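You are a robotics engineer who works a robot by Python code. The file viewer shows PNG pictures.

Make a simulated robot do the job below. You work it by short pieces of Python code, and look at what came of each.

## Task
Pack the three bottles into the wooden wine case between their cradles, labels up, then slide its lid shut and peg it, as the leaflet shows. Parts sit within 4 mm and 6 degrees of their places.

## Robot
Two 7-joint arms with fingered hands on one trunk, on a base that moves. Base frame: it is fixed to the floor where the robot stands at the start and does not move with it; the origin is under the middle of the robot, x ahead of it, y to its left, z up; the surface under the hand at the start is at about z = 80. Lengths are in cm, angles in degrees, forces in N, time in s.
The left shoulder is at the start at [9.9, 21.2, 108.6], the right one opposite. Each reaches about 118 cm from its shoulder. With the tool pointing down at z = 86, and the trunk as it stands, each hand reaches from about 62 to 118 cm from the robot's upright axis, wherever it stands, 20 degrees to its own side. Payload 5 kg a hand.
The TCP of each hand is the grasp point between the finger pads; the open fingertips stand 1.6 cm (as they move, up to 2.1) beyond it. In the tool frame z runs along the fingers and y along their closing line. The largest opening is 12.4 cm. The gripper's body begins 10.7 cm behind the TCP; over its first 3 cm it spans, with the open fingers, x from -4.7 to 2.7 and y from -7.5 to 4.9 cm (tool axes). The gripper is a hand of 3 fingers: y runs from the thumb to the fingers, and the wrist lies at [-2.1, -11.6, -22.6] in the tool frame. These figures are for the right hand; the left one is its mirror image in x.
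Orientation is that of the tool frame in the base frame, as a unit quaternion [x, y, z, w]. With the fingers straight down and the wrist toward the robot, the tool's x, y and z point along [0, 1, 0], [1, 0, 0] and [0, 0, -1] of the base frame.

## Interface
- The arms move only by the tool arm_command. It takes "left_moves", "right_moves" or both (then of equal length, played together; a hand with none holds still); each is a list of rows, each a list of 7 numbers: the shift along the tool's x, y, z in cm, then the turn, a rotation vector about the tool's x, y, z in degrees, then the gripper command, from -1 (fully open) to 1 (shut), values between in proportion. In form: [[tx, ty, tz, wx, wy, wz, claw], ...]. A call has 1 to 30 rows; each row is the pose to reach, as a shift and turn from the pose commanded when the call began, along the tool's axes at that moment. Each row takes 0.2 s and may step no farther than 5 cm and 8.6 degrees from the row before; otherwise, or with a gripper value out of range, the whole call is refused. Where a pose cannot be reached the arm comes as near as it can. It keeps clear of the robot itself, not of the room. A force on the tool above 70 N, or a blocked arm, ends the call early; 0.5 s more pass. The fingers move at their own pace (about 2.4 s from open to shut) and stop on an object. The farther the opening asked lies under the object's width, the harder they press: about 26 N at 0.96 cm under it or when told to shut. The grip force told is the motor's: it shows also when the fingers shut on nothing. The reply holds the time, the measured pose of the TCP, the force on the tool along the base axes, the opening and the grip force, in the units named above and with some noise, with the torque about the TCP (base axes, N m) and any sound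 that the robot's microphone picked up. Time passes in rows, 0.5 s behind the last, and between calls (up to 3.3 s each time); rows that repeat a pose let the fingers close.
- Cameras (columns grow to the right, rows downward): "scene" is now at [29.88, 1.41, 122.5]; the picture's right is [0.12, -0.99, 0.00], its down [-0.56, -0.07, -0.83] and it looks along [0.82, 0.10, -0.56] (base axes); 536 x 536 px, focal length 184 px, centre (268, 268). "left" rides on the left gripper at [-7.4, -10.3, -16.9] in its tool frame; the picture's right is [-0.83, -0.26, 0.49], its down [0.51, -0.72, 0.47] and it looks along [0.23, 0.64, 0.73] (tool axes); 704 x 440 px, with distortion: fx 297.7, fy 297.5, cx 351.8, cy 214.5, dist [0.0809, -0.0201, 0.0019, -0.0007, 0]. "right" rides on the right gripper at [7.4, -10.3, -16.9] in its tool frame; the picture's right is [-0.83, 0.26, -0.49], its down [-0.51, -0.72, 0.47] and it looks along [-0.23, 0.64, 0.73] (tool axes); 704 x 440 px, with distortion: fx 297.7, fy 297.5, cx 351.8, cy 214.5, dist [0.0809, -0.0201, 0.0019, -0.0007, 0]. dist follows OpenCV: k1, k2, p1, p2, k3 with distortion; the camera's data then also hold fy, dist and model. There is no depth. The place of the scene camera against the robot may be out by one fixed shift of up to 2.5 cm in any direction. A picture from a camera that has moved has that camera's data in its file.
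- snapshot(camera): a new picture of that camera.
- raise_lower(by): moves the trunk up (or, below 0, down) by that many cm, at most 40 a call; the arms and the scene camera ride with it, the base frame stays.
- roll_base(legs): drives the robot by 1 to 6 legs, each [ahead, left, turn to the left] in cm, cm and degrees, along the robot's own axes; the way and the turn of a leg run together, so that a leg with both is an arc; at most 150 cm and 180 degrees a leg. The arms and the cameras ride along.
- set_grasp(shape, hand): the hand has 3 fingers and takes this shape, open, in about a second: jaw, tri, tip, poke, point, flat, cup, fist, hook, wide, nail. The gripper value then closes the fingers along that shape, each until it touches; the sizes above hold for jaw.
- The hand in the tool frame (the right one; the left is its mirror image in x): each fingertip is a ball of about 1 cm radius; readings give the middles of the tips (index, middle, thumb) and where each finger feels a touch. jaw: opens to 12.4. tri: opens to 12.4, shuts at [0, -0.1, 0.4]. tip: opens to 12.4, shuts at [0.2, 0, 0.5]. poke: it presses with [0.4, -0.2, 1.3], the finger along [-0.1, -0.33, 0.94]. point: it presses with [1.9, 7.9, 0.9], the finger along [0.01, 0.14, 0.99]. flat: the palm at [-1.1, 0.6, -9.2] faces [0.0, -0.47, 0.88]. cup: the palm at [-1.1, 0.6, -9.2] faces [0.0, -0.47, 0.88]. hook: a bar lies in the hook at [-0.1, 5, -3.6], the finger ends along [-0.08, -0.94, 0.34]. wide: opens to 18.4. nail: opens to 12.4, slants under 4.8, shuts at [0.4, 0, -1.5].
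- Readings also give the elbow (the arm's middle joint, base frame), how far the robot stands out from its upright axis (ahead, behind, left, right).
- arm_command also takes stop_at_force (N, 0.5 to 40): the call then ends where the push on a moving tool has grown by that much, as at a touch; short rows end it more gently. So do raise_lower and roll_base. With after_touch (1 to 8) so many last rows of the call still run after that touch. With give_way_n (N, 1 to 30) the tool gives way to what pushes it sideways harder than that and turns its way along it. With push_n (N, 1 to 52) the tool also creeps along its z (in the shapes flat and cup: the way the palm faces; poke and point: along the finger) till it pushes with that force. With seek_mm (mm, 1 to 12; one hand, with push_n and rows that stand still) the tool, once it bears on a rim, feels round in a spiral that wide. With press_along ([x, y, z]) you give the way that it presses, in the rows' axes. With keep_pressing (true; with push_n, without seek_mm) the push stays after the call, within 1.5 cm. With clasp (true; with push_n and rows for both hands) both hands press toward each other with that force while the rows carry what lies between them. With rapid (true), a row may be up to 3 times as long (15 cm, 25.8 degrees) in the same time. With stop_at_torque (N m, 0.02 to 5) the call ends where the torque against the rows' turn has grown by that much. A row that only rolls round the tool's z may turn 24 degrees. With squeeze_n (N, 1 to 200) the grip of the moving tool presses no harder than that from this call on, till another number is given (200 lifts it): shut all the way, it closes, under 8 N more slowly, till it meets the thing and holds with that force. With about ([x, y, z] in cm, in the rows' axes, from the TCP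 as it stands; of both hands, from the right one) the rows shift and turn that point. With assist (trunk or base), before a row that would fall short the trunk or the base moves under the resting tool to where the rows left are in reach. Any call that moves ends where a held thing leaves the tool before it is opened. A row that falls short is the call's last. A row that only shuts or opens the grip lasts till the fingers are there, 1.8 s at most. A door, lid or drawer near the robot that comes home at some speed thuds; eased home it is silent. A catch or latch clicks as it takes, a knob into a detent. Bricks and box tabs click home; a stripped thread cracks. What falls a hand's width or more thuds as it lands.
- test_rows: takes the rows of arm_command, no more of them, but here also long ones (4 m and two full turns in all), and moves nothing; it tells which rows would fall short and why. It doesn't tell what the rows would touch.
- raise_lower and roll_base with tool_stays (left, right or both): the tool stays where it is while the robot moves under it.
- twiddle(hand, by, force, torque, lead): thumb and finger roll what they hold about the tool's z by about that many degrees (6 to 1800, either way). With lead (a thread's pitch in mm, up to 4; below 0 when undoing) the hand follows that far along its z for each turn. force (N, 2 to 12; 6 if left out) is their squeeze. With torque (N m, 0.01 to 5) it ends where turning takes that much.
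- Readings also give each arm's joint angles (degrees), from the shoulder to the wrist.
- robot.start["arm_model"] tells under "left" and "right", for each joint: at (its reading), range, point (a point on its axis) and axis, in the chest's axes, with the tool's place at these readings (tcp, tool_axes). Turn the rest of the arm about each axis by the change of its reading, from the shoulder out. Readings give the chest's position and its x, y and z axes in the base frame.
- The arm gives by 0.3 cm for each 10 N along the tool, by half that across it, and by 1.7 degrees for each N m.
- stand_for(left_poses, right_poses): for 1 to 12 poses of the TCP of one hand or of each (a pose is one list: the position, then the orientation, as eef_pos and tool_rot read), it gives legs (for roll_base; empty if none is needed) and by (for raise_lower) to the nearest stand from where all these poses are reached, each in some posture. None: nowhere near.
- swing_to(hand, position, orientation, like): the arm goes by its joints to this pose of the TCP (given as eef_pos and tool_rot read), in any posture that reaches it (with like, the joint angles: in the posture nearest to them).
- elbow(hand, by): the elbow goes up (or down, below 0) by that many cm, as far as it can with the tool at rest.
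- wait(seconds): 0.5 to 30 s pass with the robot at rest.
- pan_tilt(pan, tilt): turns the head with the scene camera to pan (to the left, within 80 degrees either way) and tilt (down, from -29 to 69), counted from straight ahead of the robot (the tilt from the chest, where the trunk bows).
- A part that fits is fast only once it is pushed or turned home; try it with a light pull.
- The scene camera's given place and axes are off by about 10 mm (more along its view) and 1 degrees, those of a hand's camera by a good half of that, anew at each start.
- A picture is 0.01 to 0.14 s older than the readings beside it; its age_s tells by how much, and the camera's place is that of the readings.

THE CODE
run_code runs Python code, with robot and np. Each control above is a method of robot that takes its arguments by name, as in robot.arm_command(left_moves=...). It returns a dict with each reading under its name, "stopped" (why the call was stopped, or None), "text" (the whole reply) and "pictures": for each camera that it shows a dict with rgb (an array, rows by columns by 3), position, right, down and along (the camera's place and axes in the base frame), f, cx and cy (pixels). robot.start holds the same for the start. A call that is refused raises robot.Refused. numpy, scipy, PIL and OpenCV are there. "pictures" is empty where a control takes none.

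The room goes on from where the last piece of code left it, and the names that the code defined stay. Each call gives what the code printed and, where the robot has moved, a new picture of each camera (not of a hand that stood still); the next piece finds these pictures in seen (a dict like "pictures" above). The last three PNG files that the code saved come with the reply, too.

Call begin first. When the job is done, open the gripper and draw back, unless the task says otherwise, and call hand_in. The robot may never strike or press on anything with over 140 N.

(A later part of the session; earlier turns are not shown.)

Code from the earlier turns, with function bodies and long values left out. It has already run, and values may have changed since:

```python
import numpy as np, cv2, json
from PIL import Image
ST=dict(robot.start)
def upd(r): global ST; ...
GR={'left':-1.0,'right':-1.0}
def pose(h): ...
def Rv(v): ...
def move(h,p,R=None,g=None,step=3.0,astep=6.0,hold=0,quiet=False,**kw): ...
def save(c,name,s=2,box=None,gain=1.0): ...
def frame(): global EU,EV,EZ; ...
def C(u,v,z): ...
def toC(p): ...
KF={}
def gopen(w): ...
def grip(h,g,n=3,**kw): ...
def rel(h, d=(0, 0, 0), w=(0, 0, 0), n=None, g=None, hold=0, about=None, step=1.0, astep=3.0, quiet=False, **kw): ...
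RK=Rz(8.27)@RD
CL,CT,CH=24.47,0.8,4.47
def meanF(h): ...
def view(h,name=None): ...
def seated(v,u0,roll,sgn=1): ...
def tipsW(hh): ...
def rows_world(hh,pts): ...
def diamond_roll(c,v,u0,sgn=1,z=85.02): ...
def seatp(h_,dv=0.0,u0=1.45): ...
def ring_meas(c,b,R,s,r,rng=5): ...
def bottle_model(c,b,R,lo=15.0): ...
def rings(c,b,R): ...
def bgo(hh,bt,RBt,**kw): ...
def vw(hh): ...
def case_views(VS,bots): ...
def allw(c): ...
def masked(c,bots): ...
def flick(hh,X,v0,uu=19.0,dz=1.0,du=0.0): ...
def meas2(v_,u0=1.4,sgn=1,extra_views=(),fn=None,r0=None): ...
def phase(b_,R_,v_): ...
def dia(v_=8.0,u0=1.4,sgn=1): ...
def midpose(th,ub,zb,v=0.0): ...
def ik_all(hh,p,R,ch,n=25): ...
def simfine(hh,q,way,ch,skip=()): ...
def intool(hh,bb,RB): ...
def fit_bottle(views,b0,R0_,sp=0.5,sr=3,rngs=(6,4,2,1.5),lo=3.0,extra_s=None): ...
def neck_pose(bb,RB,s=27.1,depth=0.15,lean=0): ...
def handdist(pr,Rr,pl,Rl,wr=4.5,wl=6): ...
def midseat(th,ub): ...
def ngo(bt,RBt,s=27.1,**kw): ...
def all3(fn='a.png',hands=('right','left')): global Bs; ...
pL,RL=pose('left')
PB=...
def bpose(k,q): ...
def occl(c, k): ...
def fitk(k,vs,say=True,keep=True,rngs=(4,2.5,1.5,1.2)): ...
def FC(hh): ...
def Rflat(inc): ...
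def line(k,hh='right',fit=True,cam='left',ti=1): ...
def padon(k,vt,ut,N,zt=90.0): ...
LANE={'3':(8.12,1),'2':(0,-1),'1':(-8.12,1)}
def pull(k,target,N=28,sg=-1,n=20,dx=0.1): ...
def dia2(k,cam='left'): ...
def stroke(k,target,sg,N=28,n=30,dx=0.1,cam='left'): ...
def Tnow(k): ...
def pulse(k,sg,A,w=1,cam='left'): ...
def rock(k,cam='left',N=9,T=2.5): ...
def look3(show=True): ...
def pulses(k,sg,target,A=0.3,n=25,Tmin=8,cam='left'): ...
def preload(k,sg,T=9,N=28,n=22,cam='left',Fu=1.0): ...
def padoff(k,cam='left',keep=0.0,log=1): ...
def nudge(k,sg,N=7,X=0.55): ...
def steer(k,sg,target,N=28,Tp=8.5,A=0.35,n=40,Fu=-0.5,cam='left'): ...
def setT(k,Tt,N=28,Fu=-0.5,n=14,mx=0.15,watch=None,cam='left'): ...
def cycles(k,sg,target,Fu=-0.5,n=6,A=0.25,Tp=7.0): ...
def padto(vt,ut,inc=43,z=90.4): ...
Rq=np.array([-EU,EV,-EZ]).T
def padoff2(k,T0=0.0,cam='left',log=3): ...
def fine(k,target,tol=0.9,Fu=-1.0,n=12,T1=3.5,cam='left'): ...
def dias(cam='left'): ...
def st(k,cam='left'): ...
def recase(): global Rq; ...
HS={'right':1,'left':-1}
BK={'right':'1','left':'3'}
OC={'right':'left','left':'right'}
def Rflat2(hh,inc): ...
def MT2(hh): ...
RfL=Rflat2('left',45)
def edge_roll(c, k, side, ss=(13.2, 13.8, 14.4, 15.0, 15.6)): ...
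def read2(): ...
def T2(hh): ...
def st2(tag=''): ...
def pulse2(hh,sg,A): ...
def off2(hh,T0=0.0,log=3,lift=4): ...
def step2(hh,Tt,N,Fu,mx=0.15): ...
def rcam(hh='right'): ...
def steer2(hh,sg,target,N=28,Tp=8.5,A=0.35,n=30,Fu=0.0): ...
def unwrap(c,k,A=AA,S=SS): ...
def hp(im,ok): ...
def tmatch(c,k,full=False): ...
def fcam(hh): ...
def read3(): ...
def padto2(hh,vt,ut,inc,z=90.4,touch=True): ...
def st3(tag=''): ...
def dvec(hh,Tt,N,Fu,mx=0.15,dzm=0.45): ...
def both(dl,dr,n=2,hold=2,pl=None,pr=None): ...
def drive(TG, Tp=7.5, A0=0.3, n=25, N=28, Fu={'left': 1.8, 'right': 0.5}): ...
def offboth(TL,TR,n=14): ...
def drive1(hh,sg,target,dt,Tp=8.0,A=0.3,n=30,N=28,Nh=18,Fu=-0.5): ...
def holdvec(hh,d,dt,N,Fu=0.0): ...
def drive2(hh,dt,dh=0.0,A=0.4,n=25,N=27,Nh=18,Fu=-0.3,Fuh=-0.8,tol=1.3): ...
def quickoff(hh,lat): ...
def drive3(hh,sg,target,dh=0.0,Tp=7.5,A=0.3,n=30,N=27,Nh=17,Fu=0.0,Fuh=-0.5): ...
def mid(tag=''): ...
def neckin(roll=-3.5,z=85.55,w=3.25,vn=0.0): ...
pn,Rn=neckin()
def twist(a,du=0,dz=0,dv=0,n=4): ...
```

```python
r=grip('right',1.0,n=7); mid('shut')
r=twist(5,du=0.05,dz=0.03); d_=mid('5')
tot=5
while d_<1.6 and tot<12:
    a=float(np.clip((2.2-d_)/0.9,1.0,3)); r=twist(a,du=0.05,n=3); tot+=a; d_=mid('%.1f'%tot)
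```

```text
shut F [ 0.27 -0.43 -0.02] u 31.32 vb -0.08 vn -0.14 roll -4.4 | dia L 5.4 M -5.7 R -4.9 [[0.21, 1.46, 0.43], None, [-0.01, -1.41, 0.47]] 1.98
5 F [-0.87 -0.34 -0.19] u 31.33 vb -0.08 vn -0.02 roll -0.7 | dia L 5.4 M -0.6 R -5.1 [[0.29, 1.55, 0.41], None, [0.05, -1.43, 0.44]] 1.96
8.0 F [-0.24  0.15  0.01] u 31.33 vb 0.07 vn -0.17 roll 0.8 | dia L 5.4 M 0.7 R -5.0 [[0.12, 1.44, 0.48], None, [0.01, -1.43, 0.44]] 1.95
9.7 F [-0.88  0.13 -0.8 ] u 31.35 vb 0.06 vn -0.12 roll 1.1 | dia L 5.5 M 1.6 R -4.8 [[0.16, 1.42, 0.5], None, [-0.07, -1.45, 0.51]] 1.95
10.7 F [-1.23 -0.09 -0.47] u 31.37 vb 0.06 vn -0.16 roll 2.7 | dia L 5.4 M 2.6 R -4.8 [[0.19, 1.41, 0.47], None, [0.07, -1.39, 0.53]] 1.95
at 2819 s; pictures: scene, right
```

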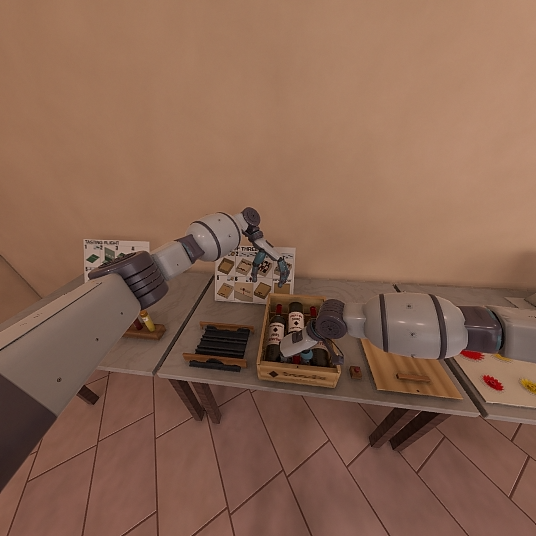

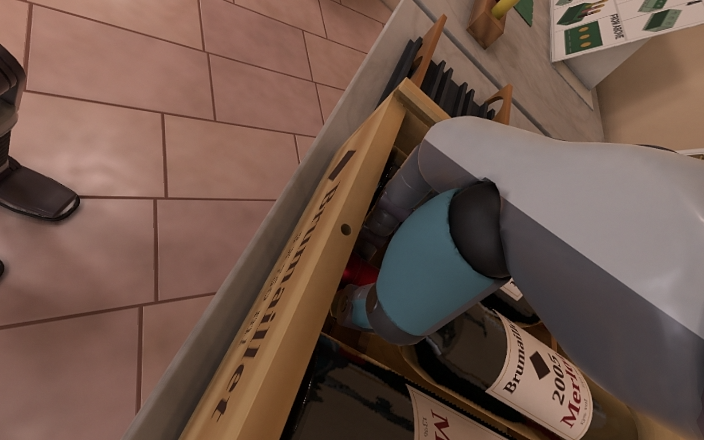

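```python
r=twist(-4,du=-0.03,dz=-0.03); mid('back')
r=grip('right',gopen(2.8),n=4); mid('open'); print(r.get('right_touch'))
for i in range(3):
    r=rel('right',0.4*EZ,n=2,hold=2,quiet=True); print(FC('right'),r.get('right_touch'))
r=rel('right',3*EZ,step=0.8,stop_at_force=5,quiet=True); print(r['stopped'])
r=rel('right',7*EZ,step=2,quiet=True)
r=move('right',C(20.3,-14,101),Rq,hold=2,quiet=True)
r=upd(robot.set_grasp(shape='flat',hand='right')); GR['right']=-1.0
recase(); vs=look3(False)
```

```text
back F [-0.61 -0.14 -0.25] u 31.39 vb -0.05 vn -0.14 roll 0.1 | dia L 5.4 M -0.9 R -4.9 [[0.19, 1.42, 0.46], None, [0.17, -1.42, 0.51]] 1.95
open F [ 0.03 -0.   -0.7 ] u 31.40 vb -0.03 vn -0.05 roll 2.6 | dia L 5.7 M 2.6 R -5.2 [[0.16, 1.49, 0.48], None, None] 2.7
[[0.16, 1.49, 0.48], None, None]
[-0.56  0.49 -0.36] [[0.23, 1.49, 0.68], None, None]
[-0.02  0.72  0.14] None
[-0.58 -0.    0.17] None
None
5 165 med 0.24 [54.05 10.22  8.73]
2.5 152 med 0.17 [54.05 10.22  8.7 ]
1.5 163 med 0.16 [54.05 10.22  8.7 ]
dia R/L [4.8 5.5] 3 u 1.41 v_body 8.17 v_neck 7.90 roll 6.0 z 84.98 | psi 5.1
dia R/L [2.1 2.5] 2 u 31.44 v_body 0.11 v_neck -0.12 roll 1.8 z 85.03 | psi -0.0
dia R/L [-5.4 -5.2] 1 u 1.39 v_body -8.30 v_neck -8.08 roll -3.6 z 84.94 | psi -0.8
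at 2831 s; pictures: scene, right
```

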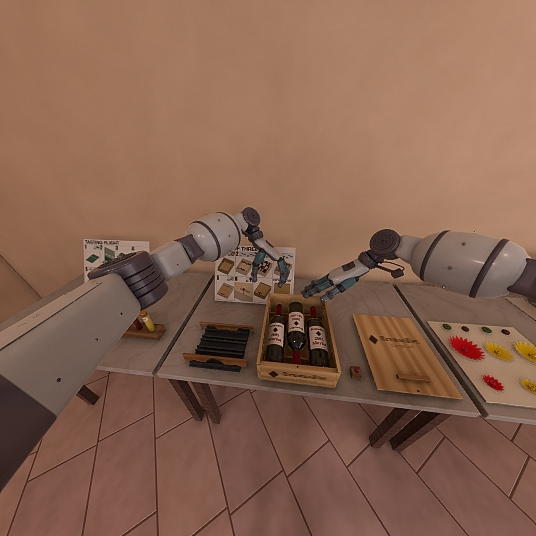

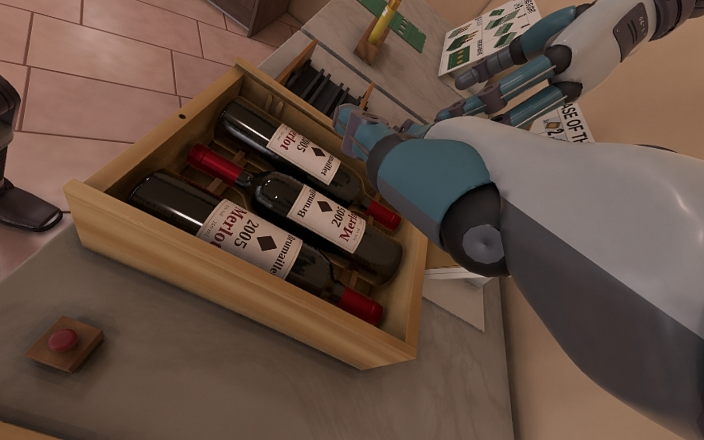

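```python
def padsin():
    move('right',C(20,-21,98),Rflat2('right',49),quiet=True)
    move('left',C(20,22,103),RfL,quiet=True)
    upd(robot.set_grasp(shape='flat',hand='left')); GR['left']=-1.0
    move('left',C(20,22,98),RfL,quiet=True,hold=3)
    padto2('right',-9.3,20.2,49,touch=False); padto2('left',9.3,20.2,49,touch=False); both(0*EV,0*EV,n=1,hold=3)
padsin()
B3=np.mean([read3() for i in range(3)],0); print(np.round(B3,2)); D0_={'left':7.4,'right':-5.8}; U0_={'left':1.41,'right':1.39}
def st3(tag=''):
    x=read3()-B3; D={'left':x[0]+D0_['left'],'right':x[2]+D0_['right']}
    print(tag,'L N %.0f Fu %.1f v %.2f T %.1f d %.1f u %.2f (M %.1f)'%(meanF('left')[2],FC('left')[0],tipsW('left')[1][1],T2('left'),D['left'],U0_['left']+x[1],x[5]),'| R N %.0f Fu %.1f v %.2f T %.1f d %.1f u %.2f (M %.1f)'%(meanF('right')[2],FC('right')[0],tipsW('right')[1][1],T2('right'),D['right'],U0_['right']+x[3],x[4])); return D
def offboth2():
    P={}
    for hh in HS:
        F=meanF(hh); dz=0.1*F[2]+0.4; d=dz*EZ-0.25*HS[hh]*(abs(T2(hh))/6)*EV+0.08*dz*EU; P[hh]=[d*0.35,d*0.7,d,d+0.5*EZ,d+0.5*EZ,d+0.5*EZ]
    upd(robot.arm_command(left_moves=rows_world('left',P['left']),right_moves=rows_world('right',P['right']))); return st3('off  ')
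def drive4(tg=1.9,n=30,N=25,Fu=-0.3):
    D=st3('start'); Tp={k:4.0 for k in HS}; A={k:0.25 for k in HS}
    for i in range(n):
        pr={k:HS[k]*D[k] for k in HS}
        if min(meanF(k)[2] for k in HS)>12 and (np.mean(list(pr.values()))>tg-0.4 or max(pr.values())>tg+1.3): print('   done'); break
        if max(HS[k]*(tipsW(k)[1][1]-LANE[BK[k]][0]) for k in HS)>0.5: print('   off top'); break
        mv={}; pu={}
        for k in HS:
            lead=pr[k]-pr[OC[k]]; ready=abs(meanF(k)[2]-N)<3
            if ready and lead<0.8 and HS[k]*T2(k)>Tp[k]-1.3: Tp[k]=min(Tp[k]+0.9,7.5)
            if ready and lead>1.5: Tp[k]=max(min(Tp[k],HS[k]*T2(k))-1.0,2.5)
            mv[k],ok=dvec(k,HS[k]*Tp[k],N,Fu,mx=0.12)
            pu[k]=HS[k]*A[k] if (ready and lead<0.8 and HS[k]*T2(k)>6.4) else None
        both(mv['left'],mv['right'],pl=pu['left'],pr=pu['right']); D0=D; D=st3('P'+''.join(k[0] for k in HS if pu[k]).ljust(4))
        for k in HS:
            if pu[k] and HS[k]*(D[k]-D0[k])<0.4: A[k]=min(A[k]+0.06,0.5)
    return D
D=drive4(); D=offboth2()
```

```text
[ 4.82  1.51 -4.41  1.44  2.67  1.89  0.96  0.96]
start L N -0 Fu 0.0 v 9.21 T 0.1 d 7.4 u 1.41 (M 0.0) | R N 0 Fu -0.1 v -9.34 T 0.1 d -5.7 u 1.39 (M 0.1)
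P     L N 0 Fu 0.6 v 9.17 T -0.1 d 7.4 u 1.41 (M -0.3) | R N -0 Fu 0.4 v -9.45 T 0.3 d -5.9 u 1.39 (M 0.1)
P     L N 2 Fu 0.6 v 9.23 T -0.2 d 7.5 u 1.46 (M -0.1) | R N 1 Fu 0.3 v -9.43 T -0.2 d -6.3 u 1.34 (M 0.4)
P     L N 5 Fu -0.0 v 8.92 T -1.0 d 3.4 u 1.41 (M 0.0) | R N 5 Fu 0.7 v -9.17 T 0.0 d -3.4 u 1.34 (M 0.7)
P     L N 10 Fu 0.7 v 8.93 T -1.2 d 3.6 u 1.41 (M 0.2) | R N 9 Fu 0.5 v -9.02 T 1.6 d -1.8 u 1.34 (M 0.5)
P     L N 13 Fu -0.1 v 8.81 T -2.5 d 3.3 u 1.46 (M 0.2) | R N 13 Fu 0.5 v -8.89 T 1.1 d -1.4 u 1.34 (M 0.6)
P     L N 17 Fu -0.2 v 8.82 T -3.9 d 2.6 u 1.46 (M 0.7) | R N 16 Fu 0.2 v -8.79 T 2.6 d 0.6 u 1.34 (M 0.6)
P     L N 21 Fu -0.4 v 8.99 T -2.0 d 2.1 u 1.41 (M 0.0) | R N 21 Fu 0.0 v -8.83 T 2.7 d 1.7 u 1.34 (M 0.3)
P     L N 23 Fu -0.4 v 8.78 T -3.3 d 2.4 u 1.41 (M 0.3) | R N 22 Fu 0.5 v -8.67 T 1.7 d 3.1 u 1.29 (M 0.3)
P     L N 24 Fu -0.5 v 8.86 T -3.5 d 1.9 u 1.41 (M 0.3) | R N 23 Fu 0.1 v -8.63 T 1.7 d 3.8 u 1.29 (M 0.4)
   done
off   L N 0 Fu 0.0 v 8.88 T 0.1 d 6.8 u 1.46 (M 0.8) | R N -0 Fu 0.0 v -9.22 T 0.0 d 4.4 u 1.34 (M 1.0)
at 2867 s; pictures: scene, right, left
```

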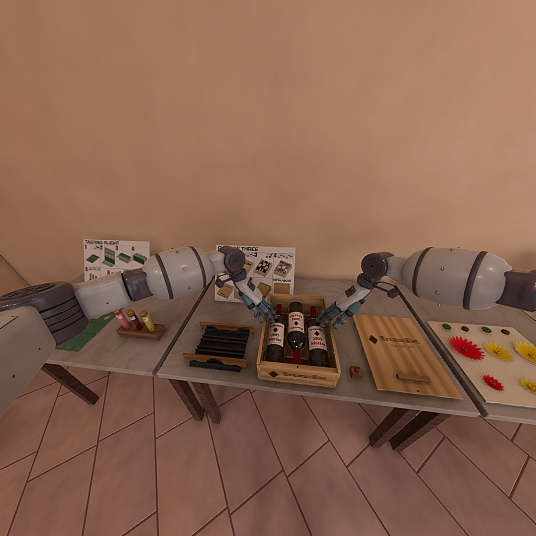

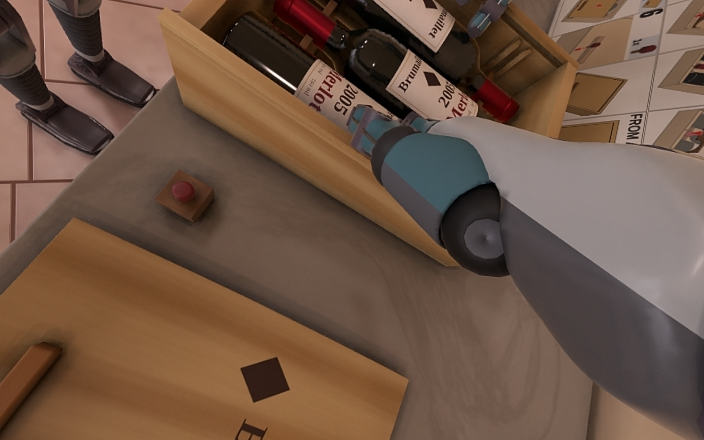

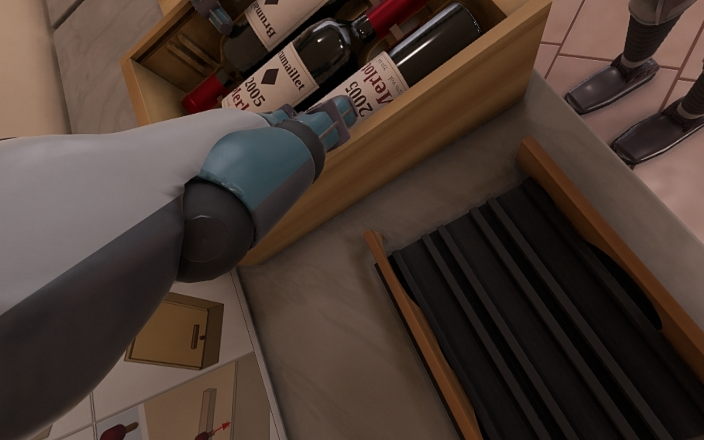

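```python
padto2('right',-8.3,20.1,46,touch=False); padto2('left',9.35,20.2,49,touch=False); both(0*EV,0*EV,n=1,hold=3)
D=drive3('left',-1,-1.5,dh=-1.2,Tp=7.0,A=0.28,N=26,Nh=15,Fu=0.0,Fuh=-0.3)
D=quickoff('left',0.25)
```

```text
start L N 0 Fu -0.1 v 9.44 T 0.2 d 7.3 u 1.46 (M 1.6) | R N -0 Fu 0.1 v -8.42 T 0.3 d 4.7 u 1.29 (M 1.4)
      L N 0 Fu 0.3 v 9.38 T 0.2 d 7.3 u 1.46 (M 1.6) | R N -0 Fu -0.4 v -8.51 T -0.0 d 4.7 u 1.29 (M 1.4)
      L N 3 Fu -0.2 v 9.35 T -0.3 d 5.5 u 1.46 (M 1.9) | R N 3 Fu 0.2 v -8.20 T 1.6 d 5.1 u 1.29 (M 1.7)
      L N 7 Fu 0.1 v 9.24 T -1.7 d 2.9 u 1.51 (M 2.1) | R N 6 Fu -0.1 v -8.05 T 3.7 d 5.3 u 1.29 (M 2.0)
      L N 10 Fu -0.0 v 8.92 T -3.2 d 3.2 u 1.41 (M 1.8) | R N 9 Fu -0.5 v -8.29 T 4.7 d 5.6 u 1.34 (M 1.8)
      L N 13 Fu 0.1 v 8.85 T -1.4 d 3.6 u 1.41 (M 1.8) | R N 11 Fu -0.2 v -8.04 T 5.0 d 5.7 u 1.34 (M 1.7)
      L N 17 Fu 0.4 v 8.78 T -2.4 d 3.2 u 1.41 (M 2.0) | R N 13 Fu 0.2 v -8.17 T 3.7 d 5.5 u 1.29 (M 1.4)
      L N 21 Fu -0.5 v 9.16 T -1.1 d 3.5 u 1.41 (M 2.4) | R N 13 Fu 0.9 v -8.14 T 1.7 d 5.2 u 1.29 (M 1.5)
      L N 23 Fu -0.6 v 8.86 T -2.8 d 3.0 u 1.41 (M 2.0) | R N 13 Fu 0.6 v -8.14 T -0.5 d 5.1 u 1.29 (M 1.4)
      L N 26 Fu -0.8 v 8.97 T -3.4 d 3.2 u 1.41 (M 1.9) | R N 14 Fu 0.4 v -8.31 T -0.5 d 5.2 u 1.29 (M 1.6)
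      L N 26 Fu -0.8 v 8.85 T -4.6 d 2.2 u 1.41 (M 1.5) | R N 14 Fu 0.4 v -8.54 T -2.2 d 2.1 u 1.29 (M 1.6)
      L N 26 Fu -0.1 v 8.77 T -6.1 d 1.7 u 1.46 (M 2.0) | R N 13 Fu -0.1 v -8.53 T -1.7 d 1.6 u 1.34 (M 1.7)
P0.28 L N 27 Fu -0.6 v 8.80 T -7.4 d 0.8 u 1.41 (M 2.1) | R N 13 Fu 0.3 v -8.69 T -2.6 d 1.4 u 1.34 (M 1.9)
P0.28 L N 22 Fu 0.5 v 8.54 T -7.9 d -3.1 u 1.46 (M 4.0) | R N 12 Fu 0.4 v -8.88 T -1.9 d 1.1 u 1.34 (M 2.6)
   done
off   L N -0 Fu 0.1 v 8.75 T -0.1 d -3.3 u 1.41 (M 5.9) | R N 13 Fu -1.2 v -8.94 T -2.3 d 0.4 u 1.39 (M 3.9)
at 2904 s; pictures: scene, right, left
```

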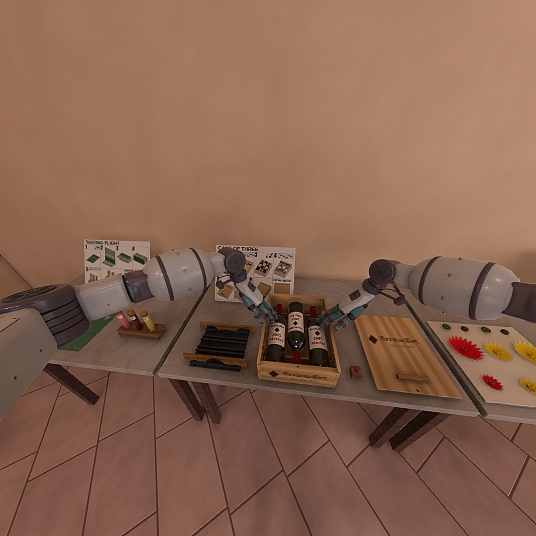

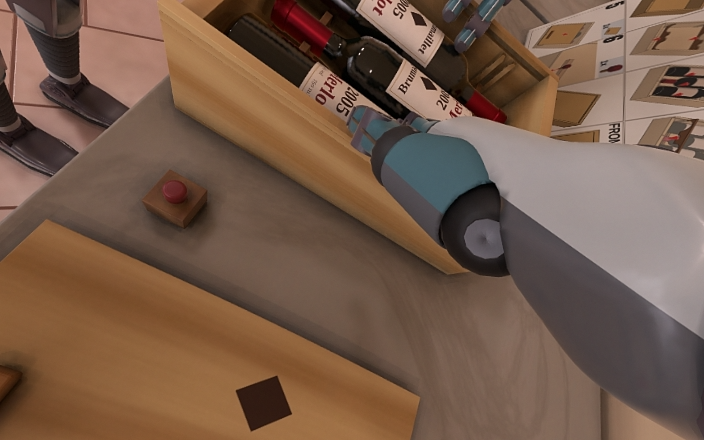

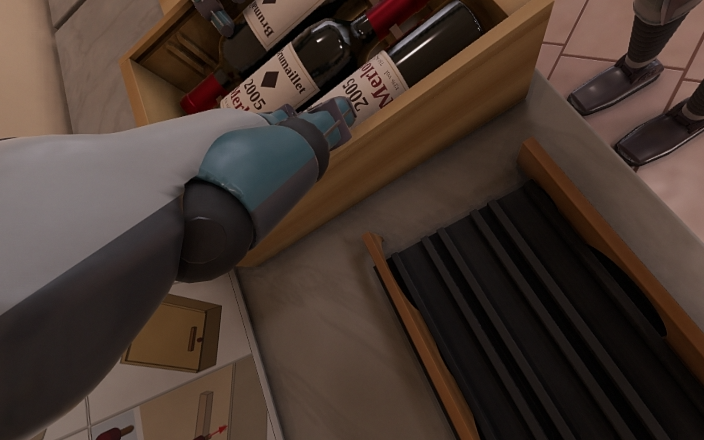

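```python
D=quickoff('right',0.1); print(ST['right_fingertips'],ST['left_fingertips'])
padto2('right',-7.4,20.1,47,touch=False); padto2('left',8.2,20.2,47,touch=False); both(0*EV,0*EV,n=1,hold=3)
D=drive3('right',-1,-1.6,dh=0.7,Tp=6.5,A=0.25,N=25,Nh=13,Fu=0.0,Fuh=-0.3)
D=quickoff('right',0.75)
```

```text
off   L N 0 Fu 0.1 v 8.78 T 0.5 d -3.6 u 1.36 (M 6.0) | R N 0 Fu -0.1 v -9.10 T -0.4 d 3.7 u 1.44 (M 4.6)
[[1.55, 11.89, -3.07], [-1.62, 13.09, -2.33], [5.08, 6.87, -5.84]] [[-1.54, 11.79, -3.01], [1.46, 13.05, -2.54], [-5.07, 6.84, -5.81]]
start L N -0 Fu -0.1 v 8.21 T 0.2 d -5.6 u 1.36 (M 5.9) | R N 0 Fu 0.1 v -7.40 T 0.1 d 7.3 u 1.44 (M 5.1)
      L N -0 Fu 0.2 v 8.23 T 0.2 d -6.1 u 1.31 (M 5.8) | R N 0 Fu -0.5 v -7.41 T -0.0 d 7.5 u 1.44 (M 5.1)
      L N 3 Fu 0.2 v 8.21 T -1.4 d -6.3 u 1.36 (M 6.0) | R N 3 Fu 0.3 v -7.27 T 1.4 d 7.4 u 1.44 (M 5.0)
      L N 6 Fu 0.5 v 8.03 T -2.1 d -6.5 u 1.36 (M 5.6) | R N 4 Fu 0.8 v -7.22 T -0.8 d 3.7 u 1.44 (M 5.2)
      L N 8 Fu 1.2 v 8.04 T -2.3 d -6.6 u 1.36 (M 5.7) | R N 9 Fu -0.3 v -7.18 T 0.6 d 6.5 u 1.44 (M 4.6)
      L N 10 Fu 0.9 v 8.03 T -1.5 d -6.6 u 1.36 (M 5.8) | R N 11 Fu -0.4 v -7.36 T -0.1 d 3.3 u 1.44 (M 4.2)
      L N 12 Fu 0.2 v 8.15 T -1.1 d -6.6 u 1.36 (M 5.7) | R N 14 Fu 0.3 v -7.50 T -0.9 d 3.0 u 1.44 (M 4.0)
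      L N 12 Fu 0.5 v 8.09 T 0.3 d -3.0 u 1.21 (M 5.9) | R N 18 Fu 0.5 v -7.39 T -3.1 d 2.8 u 1.44 (M 3.8)
      L N 11 Fu 0.7 v 8.32 T 1.0 d -2.1 u 1.31 (M 5.8) | R N 21 Fu 0.3 v -7.68 T -5.9 d 1.0 u 1.44 (M 3.9)
      L N 12 Fu 0.8 v 8.34 T 0.5 d -1.9 u 1.31 (M 5.8) | R N 24 Fu 0.7 v -7.88 T -7.1 d -1.0 u 1.44 (M 4.6)
P0.25 L N 11 Fu 0.6 v 8.45 T 2.7 d -1.1 u 1.31 (M 5.9) | R N 25 Fu -0.5 v -7.94 T -5.0 d -2.8 u 1.44 (M 4.8)
   done
off   L N 12 Fu -0.4 v 8.59 T 1.5 d -1.5 u 1.31 (M 5.8) | R N 5 Fu -0.6 v -9.59 T -0.3 d -19.7 u 1.44 (M 4.6)
at 2941 s; pictures: scene, right, left
```

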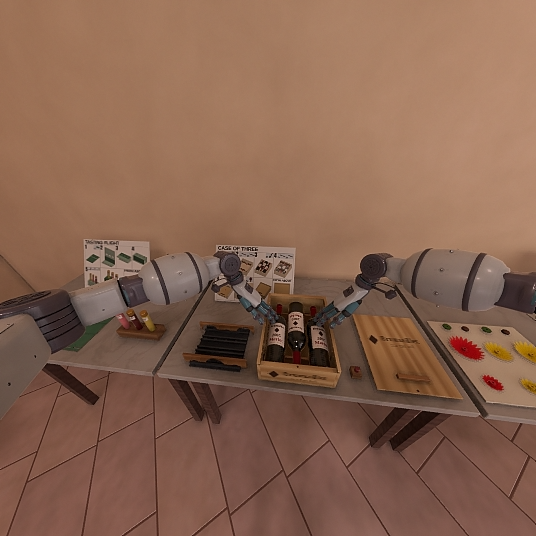

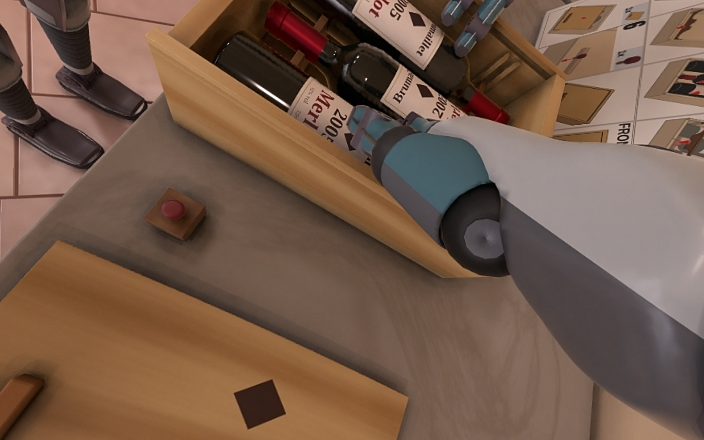

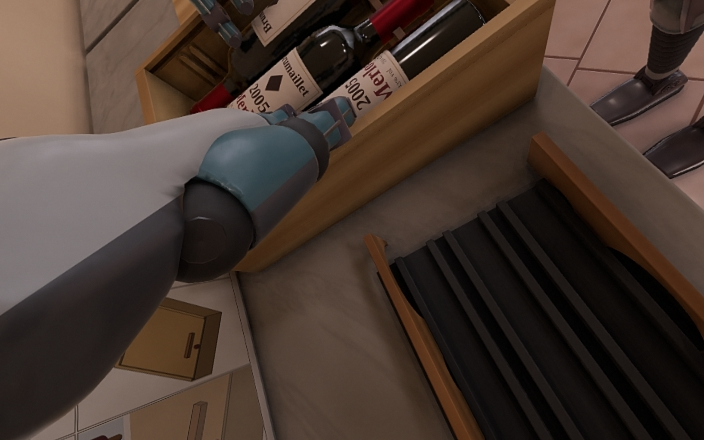

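```python
both(1.6*EZ+0.3*EV,1.8*EZ+0.3*EV,n=4); D=st3('lifted')
def padto2(hh,vt,ut,inc,z=90.8,touch=False):
    Rf=Rflat2(hh,inc); pt=C(ut,vt,z)-Rf@MT2(hh)
    if tipsW(hh)[1][2]<91.5: rel(hh,(91.8-tipsW(hh)[1][2])*EZ,quiet=True)
    r=move(hh,pt+1.2*EZ,Rf,quiet=True,step=2,stop_at_force=6); assert not r['stopped'],r['stopped']
    r=move(hh,pt,Rf,step=1.0,stop_at_force=5,hold=2,quiet=True); assert not r['stopped'],r['stopped']
    for i in range(2):
        t_=tipsW(hh)[1]; r=rel(hh,(vt-t_[1])*EV+(ut-t_[0])*EU+(90.1-t_[2])*EZ*i,hold=2,quiet=True)
CMD={}; REF={}
def zero():
    both(0*EV,0*EV,n=1,hold=3)
    for k in HS: CMD[k]=np.zeros(3); REF[k]=tipsW(k)[1]
_both=both
def both(dl,dr,**kw):
    r=_both(dl,dr,**kw)
    for k,d in (('left',dl),('right',dr)):
        if k in CMD: CMD[k]=CMD[k]+np.array([d@EU,d@EV,d[2]])
    return r
def elas(k): return tipsW(k)[1]-REF[k]-CMD[k]
def st3(tag=''):
    x=read3()-B3; D={'left':x[0]+D0_['left'],'right':x[2]+D0_['right']}; s=tag
    for k,j in (('left',1),('right',3)):
        s+=' %s N %.0f Fu %.1f v %.2f T %.1f d %.1f u %.2f e %s|'%(k[0].upper(),meanF(k)[2],FC(k)[0],tipsW(k)[1][1],T2(k),D[k],U0_[k]+x[j],np.round(elas(k),1) if k in CMD else '')
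    print(s,'M %.1f %.1f'%(x[5],x[4])); return D
padto2('right',-9.4,20.1,49); padto2('left',8.0,20.2,47); zero()
D=drive3('right',1,-3.0,dh=2.0,Tp=6.5,A=0.25,N=25,Nh=15,Fu=0.0,Fuh=-0.5)
```

```text
lifted L N 0 Fu -0.2 v 9.18 T -0.0 d 2.5 u 1.41 (M 6.1) | R N -0 Fu 0.0 v -7.51 T -0.5 d -21.2 u 1.44 (M 4.9)
start L N 0 Fu -0.0 v 7.86 T 0.3 d 2.5 u 1.36 e [0. 0. 0.]| R N -0 Fu -0.2 v -9.43 T -0.1 d -21.2 u 1.44 e [0. 0. 0.]| M 5.9 4.3
      L N -0 Fu 0.1 v 7.93 T 0.1 d 2.5 u 1.36 e [ 0.1  0.1 -0. ]| R N 0 Fu -0.4 v -9.37 T -0.3 d -20.9 u 1.49 e [0.2 0.1 0.2]| M 5.9 4.9
      L N 2 Fu 0.3 v 7.58 T -0.6 d -0.3 u 1.41 e [ 0.2 -0.3  0.4]| R N 2 Fu 0.3 v -9.25 T 0.4 d -21.1 u 1.44 e [0.1 0.2 0.1]| M 5.9 4.1
      L N 6 Fu 0.3 v 7.80 T -0.5 d -1.8 u 1.36 e [ 0.2 -0.1  0.6]| R N 8 Fu 0.2 v -9.40 T -0.2 d -20.9 u 1.44 e [0.2 0.  0.6]| M 6.1 4.4
      L N 9 Fu 1.1 v 7.87 T -0.1 d 1.0 u 1.11 e [ 0.  -0.2  1. ]| R N 10 Fu 0.3 v -8.98 T 0.1 d -21.0 u 1.44 e [-0.   0.3  1.1]| M 6.0 4.6
      L N 11 Fu 1.0 v 7.60 T -1.6 d 3.9 u 1.26 e [ 0.1 -0.5  1.3]| R N 15 Fu 0.1 v -8.92 T 0.7 d -21.2 u 1.44 e [0.2 0.3 1.6]| M 6.2 3.9
      L N 13 Fu 0.4 v 7.74 T -1.6 d 4.1 u 1.31 e [ 0.1 -0.4  1.5]| R N 18 Fu 0.1 v -8.70 T 2.4 d -18.7 u 1.44 e [0.2 0.4 2. ]| M 6.2 4.7
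      L N 13 Fu 0.6 v 7.75 T -1.4 d 2.0 u 1.26 e [ 0.  -0.3  1.5]| R N 21 Fu -0.8 v -8.71 T 3.5 d -18.1 u 1.49 e [0.3 0.3 2.3]| M 6.2 4.6
      L N 13 Fu 0.2 v 7.63 T -2.0 d 0.7 u 1.26 e [ 0.  -0.4  1.7]| R N 24 Fu -1.0 v -8.65 T 5.1 d -17.2 u 1.44 e [0.2 0.3 2.6]| M 6.4 4.5
      L N 14 Fu 0.3 v 7.90 T -1.4 d 5.1 u 1.21 e [-0.1 -0.2  1.6]| R N 24 Fu -0.4 v -8.51 T 5.4 d -17.0 u 1.49 e [0.3 0.4 2.6]| M 6.1 4.7
P0.25 L N 13 Fu -0.0 v 7.50 T -2.0 d 5.2 u 1.31 e [ 0.  -0.5  1.6]| R N 23 Fu -0.4 v -8.56 T 5.1 d -16.2 u 1.44 e [0.2 0.3 2.5]| M 6.4 5.0
      L N 14 Fu 0.1 v 7.34 T -4.3 d 0.5 u 1.31 e [ 0.2 -0.6  1.6]| R N 25 Fu -0.2 v -8.55 T 5.7 d -16.2 u 1.44 e [0.2 0.3 2.5]| M 6.4 5.0
P0.25 L N 13 Fu 0.0 v 7.33 T -3.3 d 0.7 u 1.31 e [ 0.1 -0.6  1.6]| R N 25 Fu -0.3 v -8.56 T 6.0 d -16.0 u 1.44 e [0.3 0.2 2.5]| M 6.6 5.0
P0.31 L N 14 Fu 0.0 v 7.29 T -3.3 d 0.8 u 1.21 e [-0.1 -0.7  1.8]| R N 25 Fu 0.3 v -8.54 T 6.2 d -15.7 u 1.44 e [0.2 0.2 2.5]| M 6.3 5.1
P0.37 L N 14 Fu -0.1 v 7.59 T -1.3 d 5.0 u 1.21 e [-0.1 -0.4  1.9]| R N 24 Fu -0.3 v -8.51 T 4.5 d -15.7 u 1.44 e [0.3 0.3 2.6]| M 6.2 5.3
      L N 15 Fu -0.4 v 7.53 T -2.5 d 3.0 u 1.31 e [ 0.  -0.3  1.7]| R N 25 Fu -0.5 v -8.49 T 5.1 d -15.5 u 1.44 e [0.2 0.2 2.6]| M 6.5 4.8
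      L N 14 Fu -0.5 v 7.58 T -2.3 d 1.2 u 1.26 e [ 0.  -0.3  1.8]| R N 25 Fu -0.0 v -8.41 T 6.8 d -15.3 u 1.44 e [0.3 0.2 2.7]| M 6.5 4.8
P0.43 L N 14 Fu -0.4 v 7.53 T -2.0 d 1.4 u 1.31 e [ 0.  -0.3  1.7]| R N 25 Fu -0.1 v -8.41 T 6.8 d -15.0 u 1.44 e [0.2 0.2 2.6]| M 6.5 4.9
P0.49 L N 14 Fu -0.3 v 7.62 T -1.9 d 5.3 u 1.31 e [-0.  -0.3  1.8]| R N 24 Fu 0.1 v -8.41 T 6.3 d -14.8 u 1.44 e [0.3 0.2 2.6]| M 6.6 4.8
P0.55 L N 15 Fu -0.2 v 7.39 T -2.9 d 1.2 u 1.26 e [-0.  -0.4  1.6]| R N 25 Fu 0.1 v -8.29 T 7.7 d -14.2 u 1.49 e [0.4 0.4 2.7]| M 6.8 5.4
P0.55 L N 14 Fu -0.6 v 7.37 T -2.1 d 2.5 u 1.26 e [-0.  -0.4  1.6]| R N 24 Fu -0.1 v -8.24 T 6.2 d -14.0 u 1.49 e [0.3 0.5 2.6]| M 6.9 5.6
P0.55 L N 14 Fu -0.3 v 7.35 T -2.4 d 1.3 u 1.31 e [-0.  -0.4  1.6]| R N 25 Fu 0.0 v -8.27 T 5.9 d -13.9 u 1.44 e [0.3 0.4 2.7]| M 7.0 5.6
P0.55 L N 14 Fu -0.3 v 7.36 T -1.9 d 3.6 u 1.31 e [-0.  -0.4  1.6]| R N 23 Fu 0.9 v -8.37 T 2.4 d -13.6 u 1.49 e [0.4 0.3 2.6]| M 7.0 5.5
      L N 14 Fu -0.5 v 7.27 T -2.6 d 1.3 u 1.31 e [ 0.2 -0.5  1.6]| R N 26 Fu -0.1 v -8.32 T 5.7 d -13.5 u 1.49 e [0.4 0.3 2.7]| M 6.9 5.2
P0.55 L N 15 Fu 0.1 v 7.22 T -3.5 d 1.3 u 1.26 e [ 0.  -0.5  1.5]| R N 24 Fu 0.2 v -8.39 T 4.4 d -13.1 u 1.49 e [0.3 0.2 2.8]| M 7.3 6.1
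      L N 14 Fu 0.2 v 7.22 T -2.9 d 1.0 u 1.31 e [ 0.  -0.5  1.5]| R N 26 Fu -0.1 v -8.26 T 5.0 d -12.5 u 1.49 e [0.5 0.2 2.9]| M 7.7 6.7
      L N 13 Fu -0.1 v 7.20 T -2.0 d 1.2 u 1.31 e [ 0.  -0.5  1.5]| R N 25 Fu 0.3 v -8.12 T 5.8 d -11.7 u 1.49 e [0.4 0.3 3. ]| M 7.9 7.1
P0.55 L N 14 Fu -0.0 v 7.18 T -2.1 d 1.1 u 1.31 e [ 0.  -0.6  1.5]| R N 24 Fu 0.2 v -7.97 T 6.5 d -9.8 u 1.49 e [0.3 0.4 2.9]| M 8.4 8.8
P0.45 L N 13 Fu -0.1 v 7.18 T -1.8 d 1.3 u 1.31 e [ 0.  -0.6  1.5]| R N 24 Fu -0.2 v -7.89 T 5.1 d -9.4 u 1.49 e [0.3 0.5 2.9]| M 8.7 9.2
      L N 13 Fu -0.3 v 7.20 T -1.5 d 1.1 u 1.31 e [ 0.  -0.5  1.5]| R N 25 Fu -0.3 v -7.87 T 6.4 d -9.2 u 1.49 e [0.2 0.5 2.9]| M 8.7 9.1
P0.45 L N 13 Fu 0.3 v 7.21 T -1.8 d 1.7 u 1.31 e [ 0.  -0.5  1.6]| R N 25 Fu 0.2 v -7.87 T 4.8 d -8.6 u 1.49 e [0.4 0.5 2.9]| M 8.8 8.9
at 3008 s; pictures: scene, right, left
```

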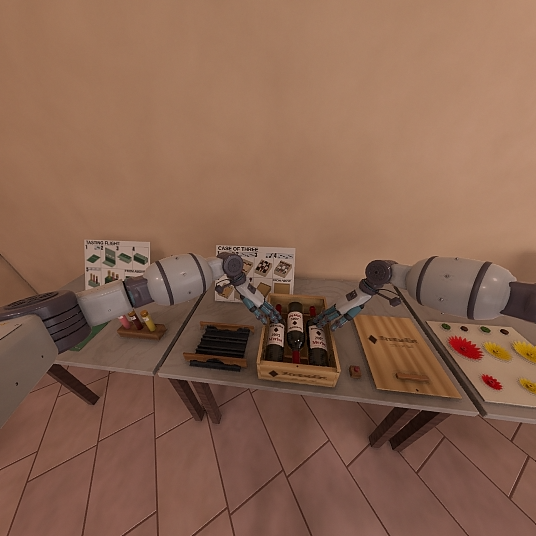

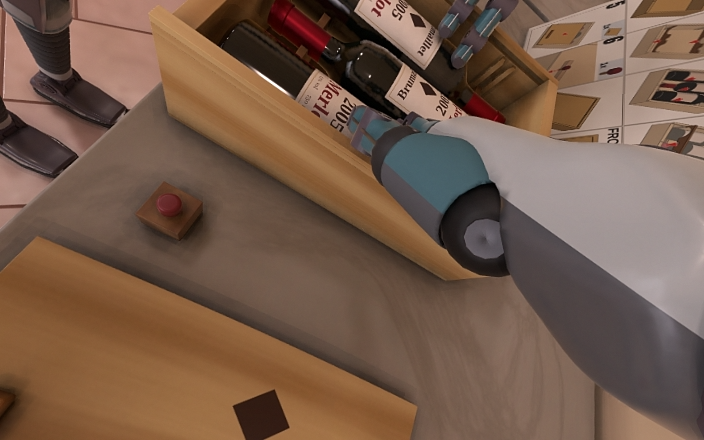

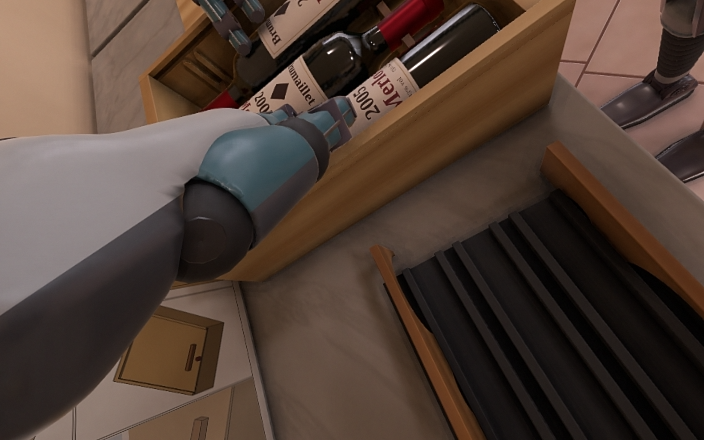

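```python
def retreat(hands=('left','right'),extra=0.7):
    P={}
    for k in HS:
        e=elas(k); d=(e[0]*EU+e[1]*EV+e[2]*EZ) if k in hands else 0*EV; up=extra*EZ if k in hands else 0*EV
        P[k]=[d*0.35,d*0.7,d,d+up*0.5,d+up,d+up,d+up]; CMD[k]=CMD[k]+np.array([(d+up)@EU,(d+up)@EV,(d+up)[2]])
    upd(robot.arm_command(left_moves=rows_world('left',P['left']),right_moves=rows_world('right',P['right']))); return st3('off  ')
D=retreat()
def padsout():
    both(3*EZ,3*EZ,n=3)
    move('left',C(20,22,103),RfL,quiet=True)
    upd(robot.set_grasp(shape='tri',hand='left')); grip('left',gopen(8.4),n=4)
    move('left',pL,RL,quiet=True)
    move('right',C(20.3,-14,101),Rq,hold=2,quiet=True)
    recase(); return look3(False)
vs=padsout()
print(KF,CL,CT,CH)
```

```text
off   L N 0 Fu -0.1 v 7.10 T -0.1 d 1.3 u 1.31 e [-0.1 -0.1 -0.1]| R N 0 Fu 0.1 v -7.58 T 0.3 d -9.0 u 1.44 e [ 0.2  0.3 -0.1]| M 8.6 9.5
5 173 med 0.40 [54.14 10.18  8.62]
2.5 150 med 0.28 [54.14 10.17  8.61]
1.5 165 med 0.26 [54.14 10.17  8.61]
dia R/L [-0.2  0.1] 3 u 1.29 v_body 8.13 v_neck 7.89 roll 1.0 z 84.98 | psi 0.9
dia R/L [10.9 11.4] 2 u 31.49 v_body 0.23 v_neck 0.08 roll 8.1 z 85.01 | psi 4.6
dia R/L [-8.8 -7.5] 1 u 1.48 v_body -8.14 v_neck -7.90 roll -9.4 z 84.94 | psi -9.1
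{'1': array([52.22, 40.65, 85.05,  8.45, 24.51,  0.89]), '2': array([57.28, 41.34, 84.83,  8.27, 24.69,  0.84]), '3': array([62.22, 42.17, 84.88,  8.25, 24.48,  0.81]), '4': array([67.12, 42.85, 84.98,  8.26, 24.46,  0.86])} 24.47 0.8 4.47
at 3020 s; pictures: scene, right, left
```

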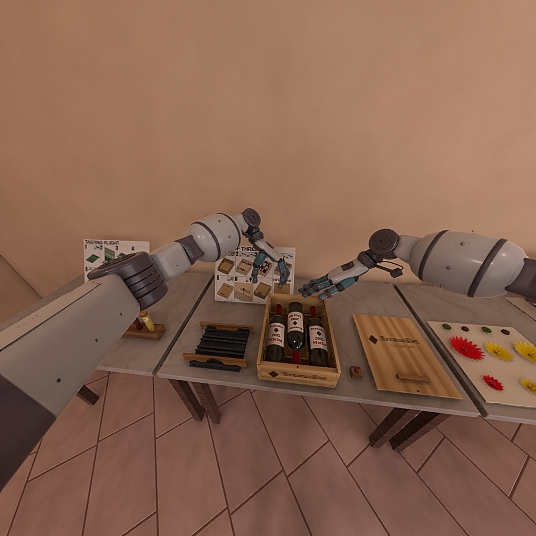

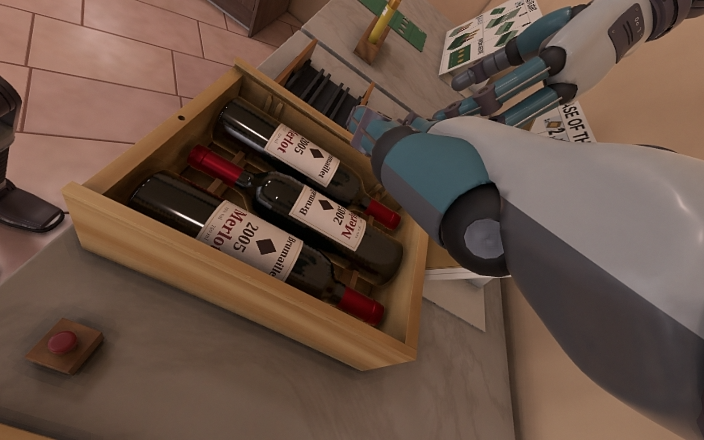

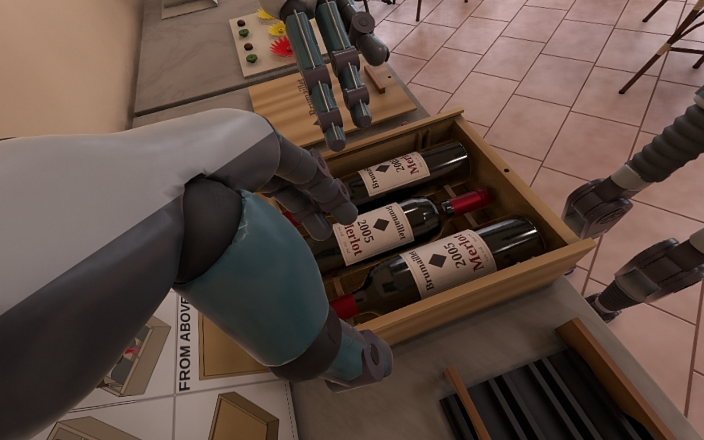

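```python
import inspect
print(KF, RK, GR)
cs=robot.snapshot(camera='scene')['pictures']['scene']
Image.fromarray(cv2.resize(cs['rgb'],None,fx=2,fy=2,interpolation=cv2.INTER_CUBIC)).save('a.png')
save(view('left'),'b.png',2,(0,0,704,440),1.3); save(view('right'),'c.png',2,(0,0,704,440),1.3)
```

```text
{'1': array([52.22, 40.65, 85.05,  8.45, 24.51,  0.89]), '2': array([57.28, 41.34, 84.83,  8.27, 24.69,  0.84]), '3': array([62.22, 42.17, 84.88,  8.25, 24.48,  0.81]), '4': array([67.12, 42.85, 84.98,  8.26, 24.46,  0.86])} [[-0.14  0.99  0.  ]
 [ 0.99  0.14  0.  ]
 [ 0.    0.   -1.  ]] {'left': -0.3548387096774195, 'right': -1.0}
at 3020 s; pictures: a.png, b.png, c.png
```

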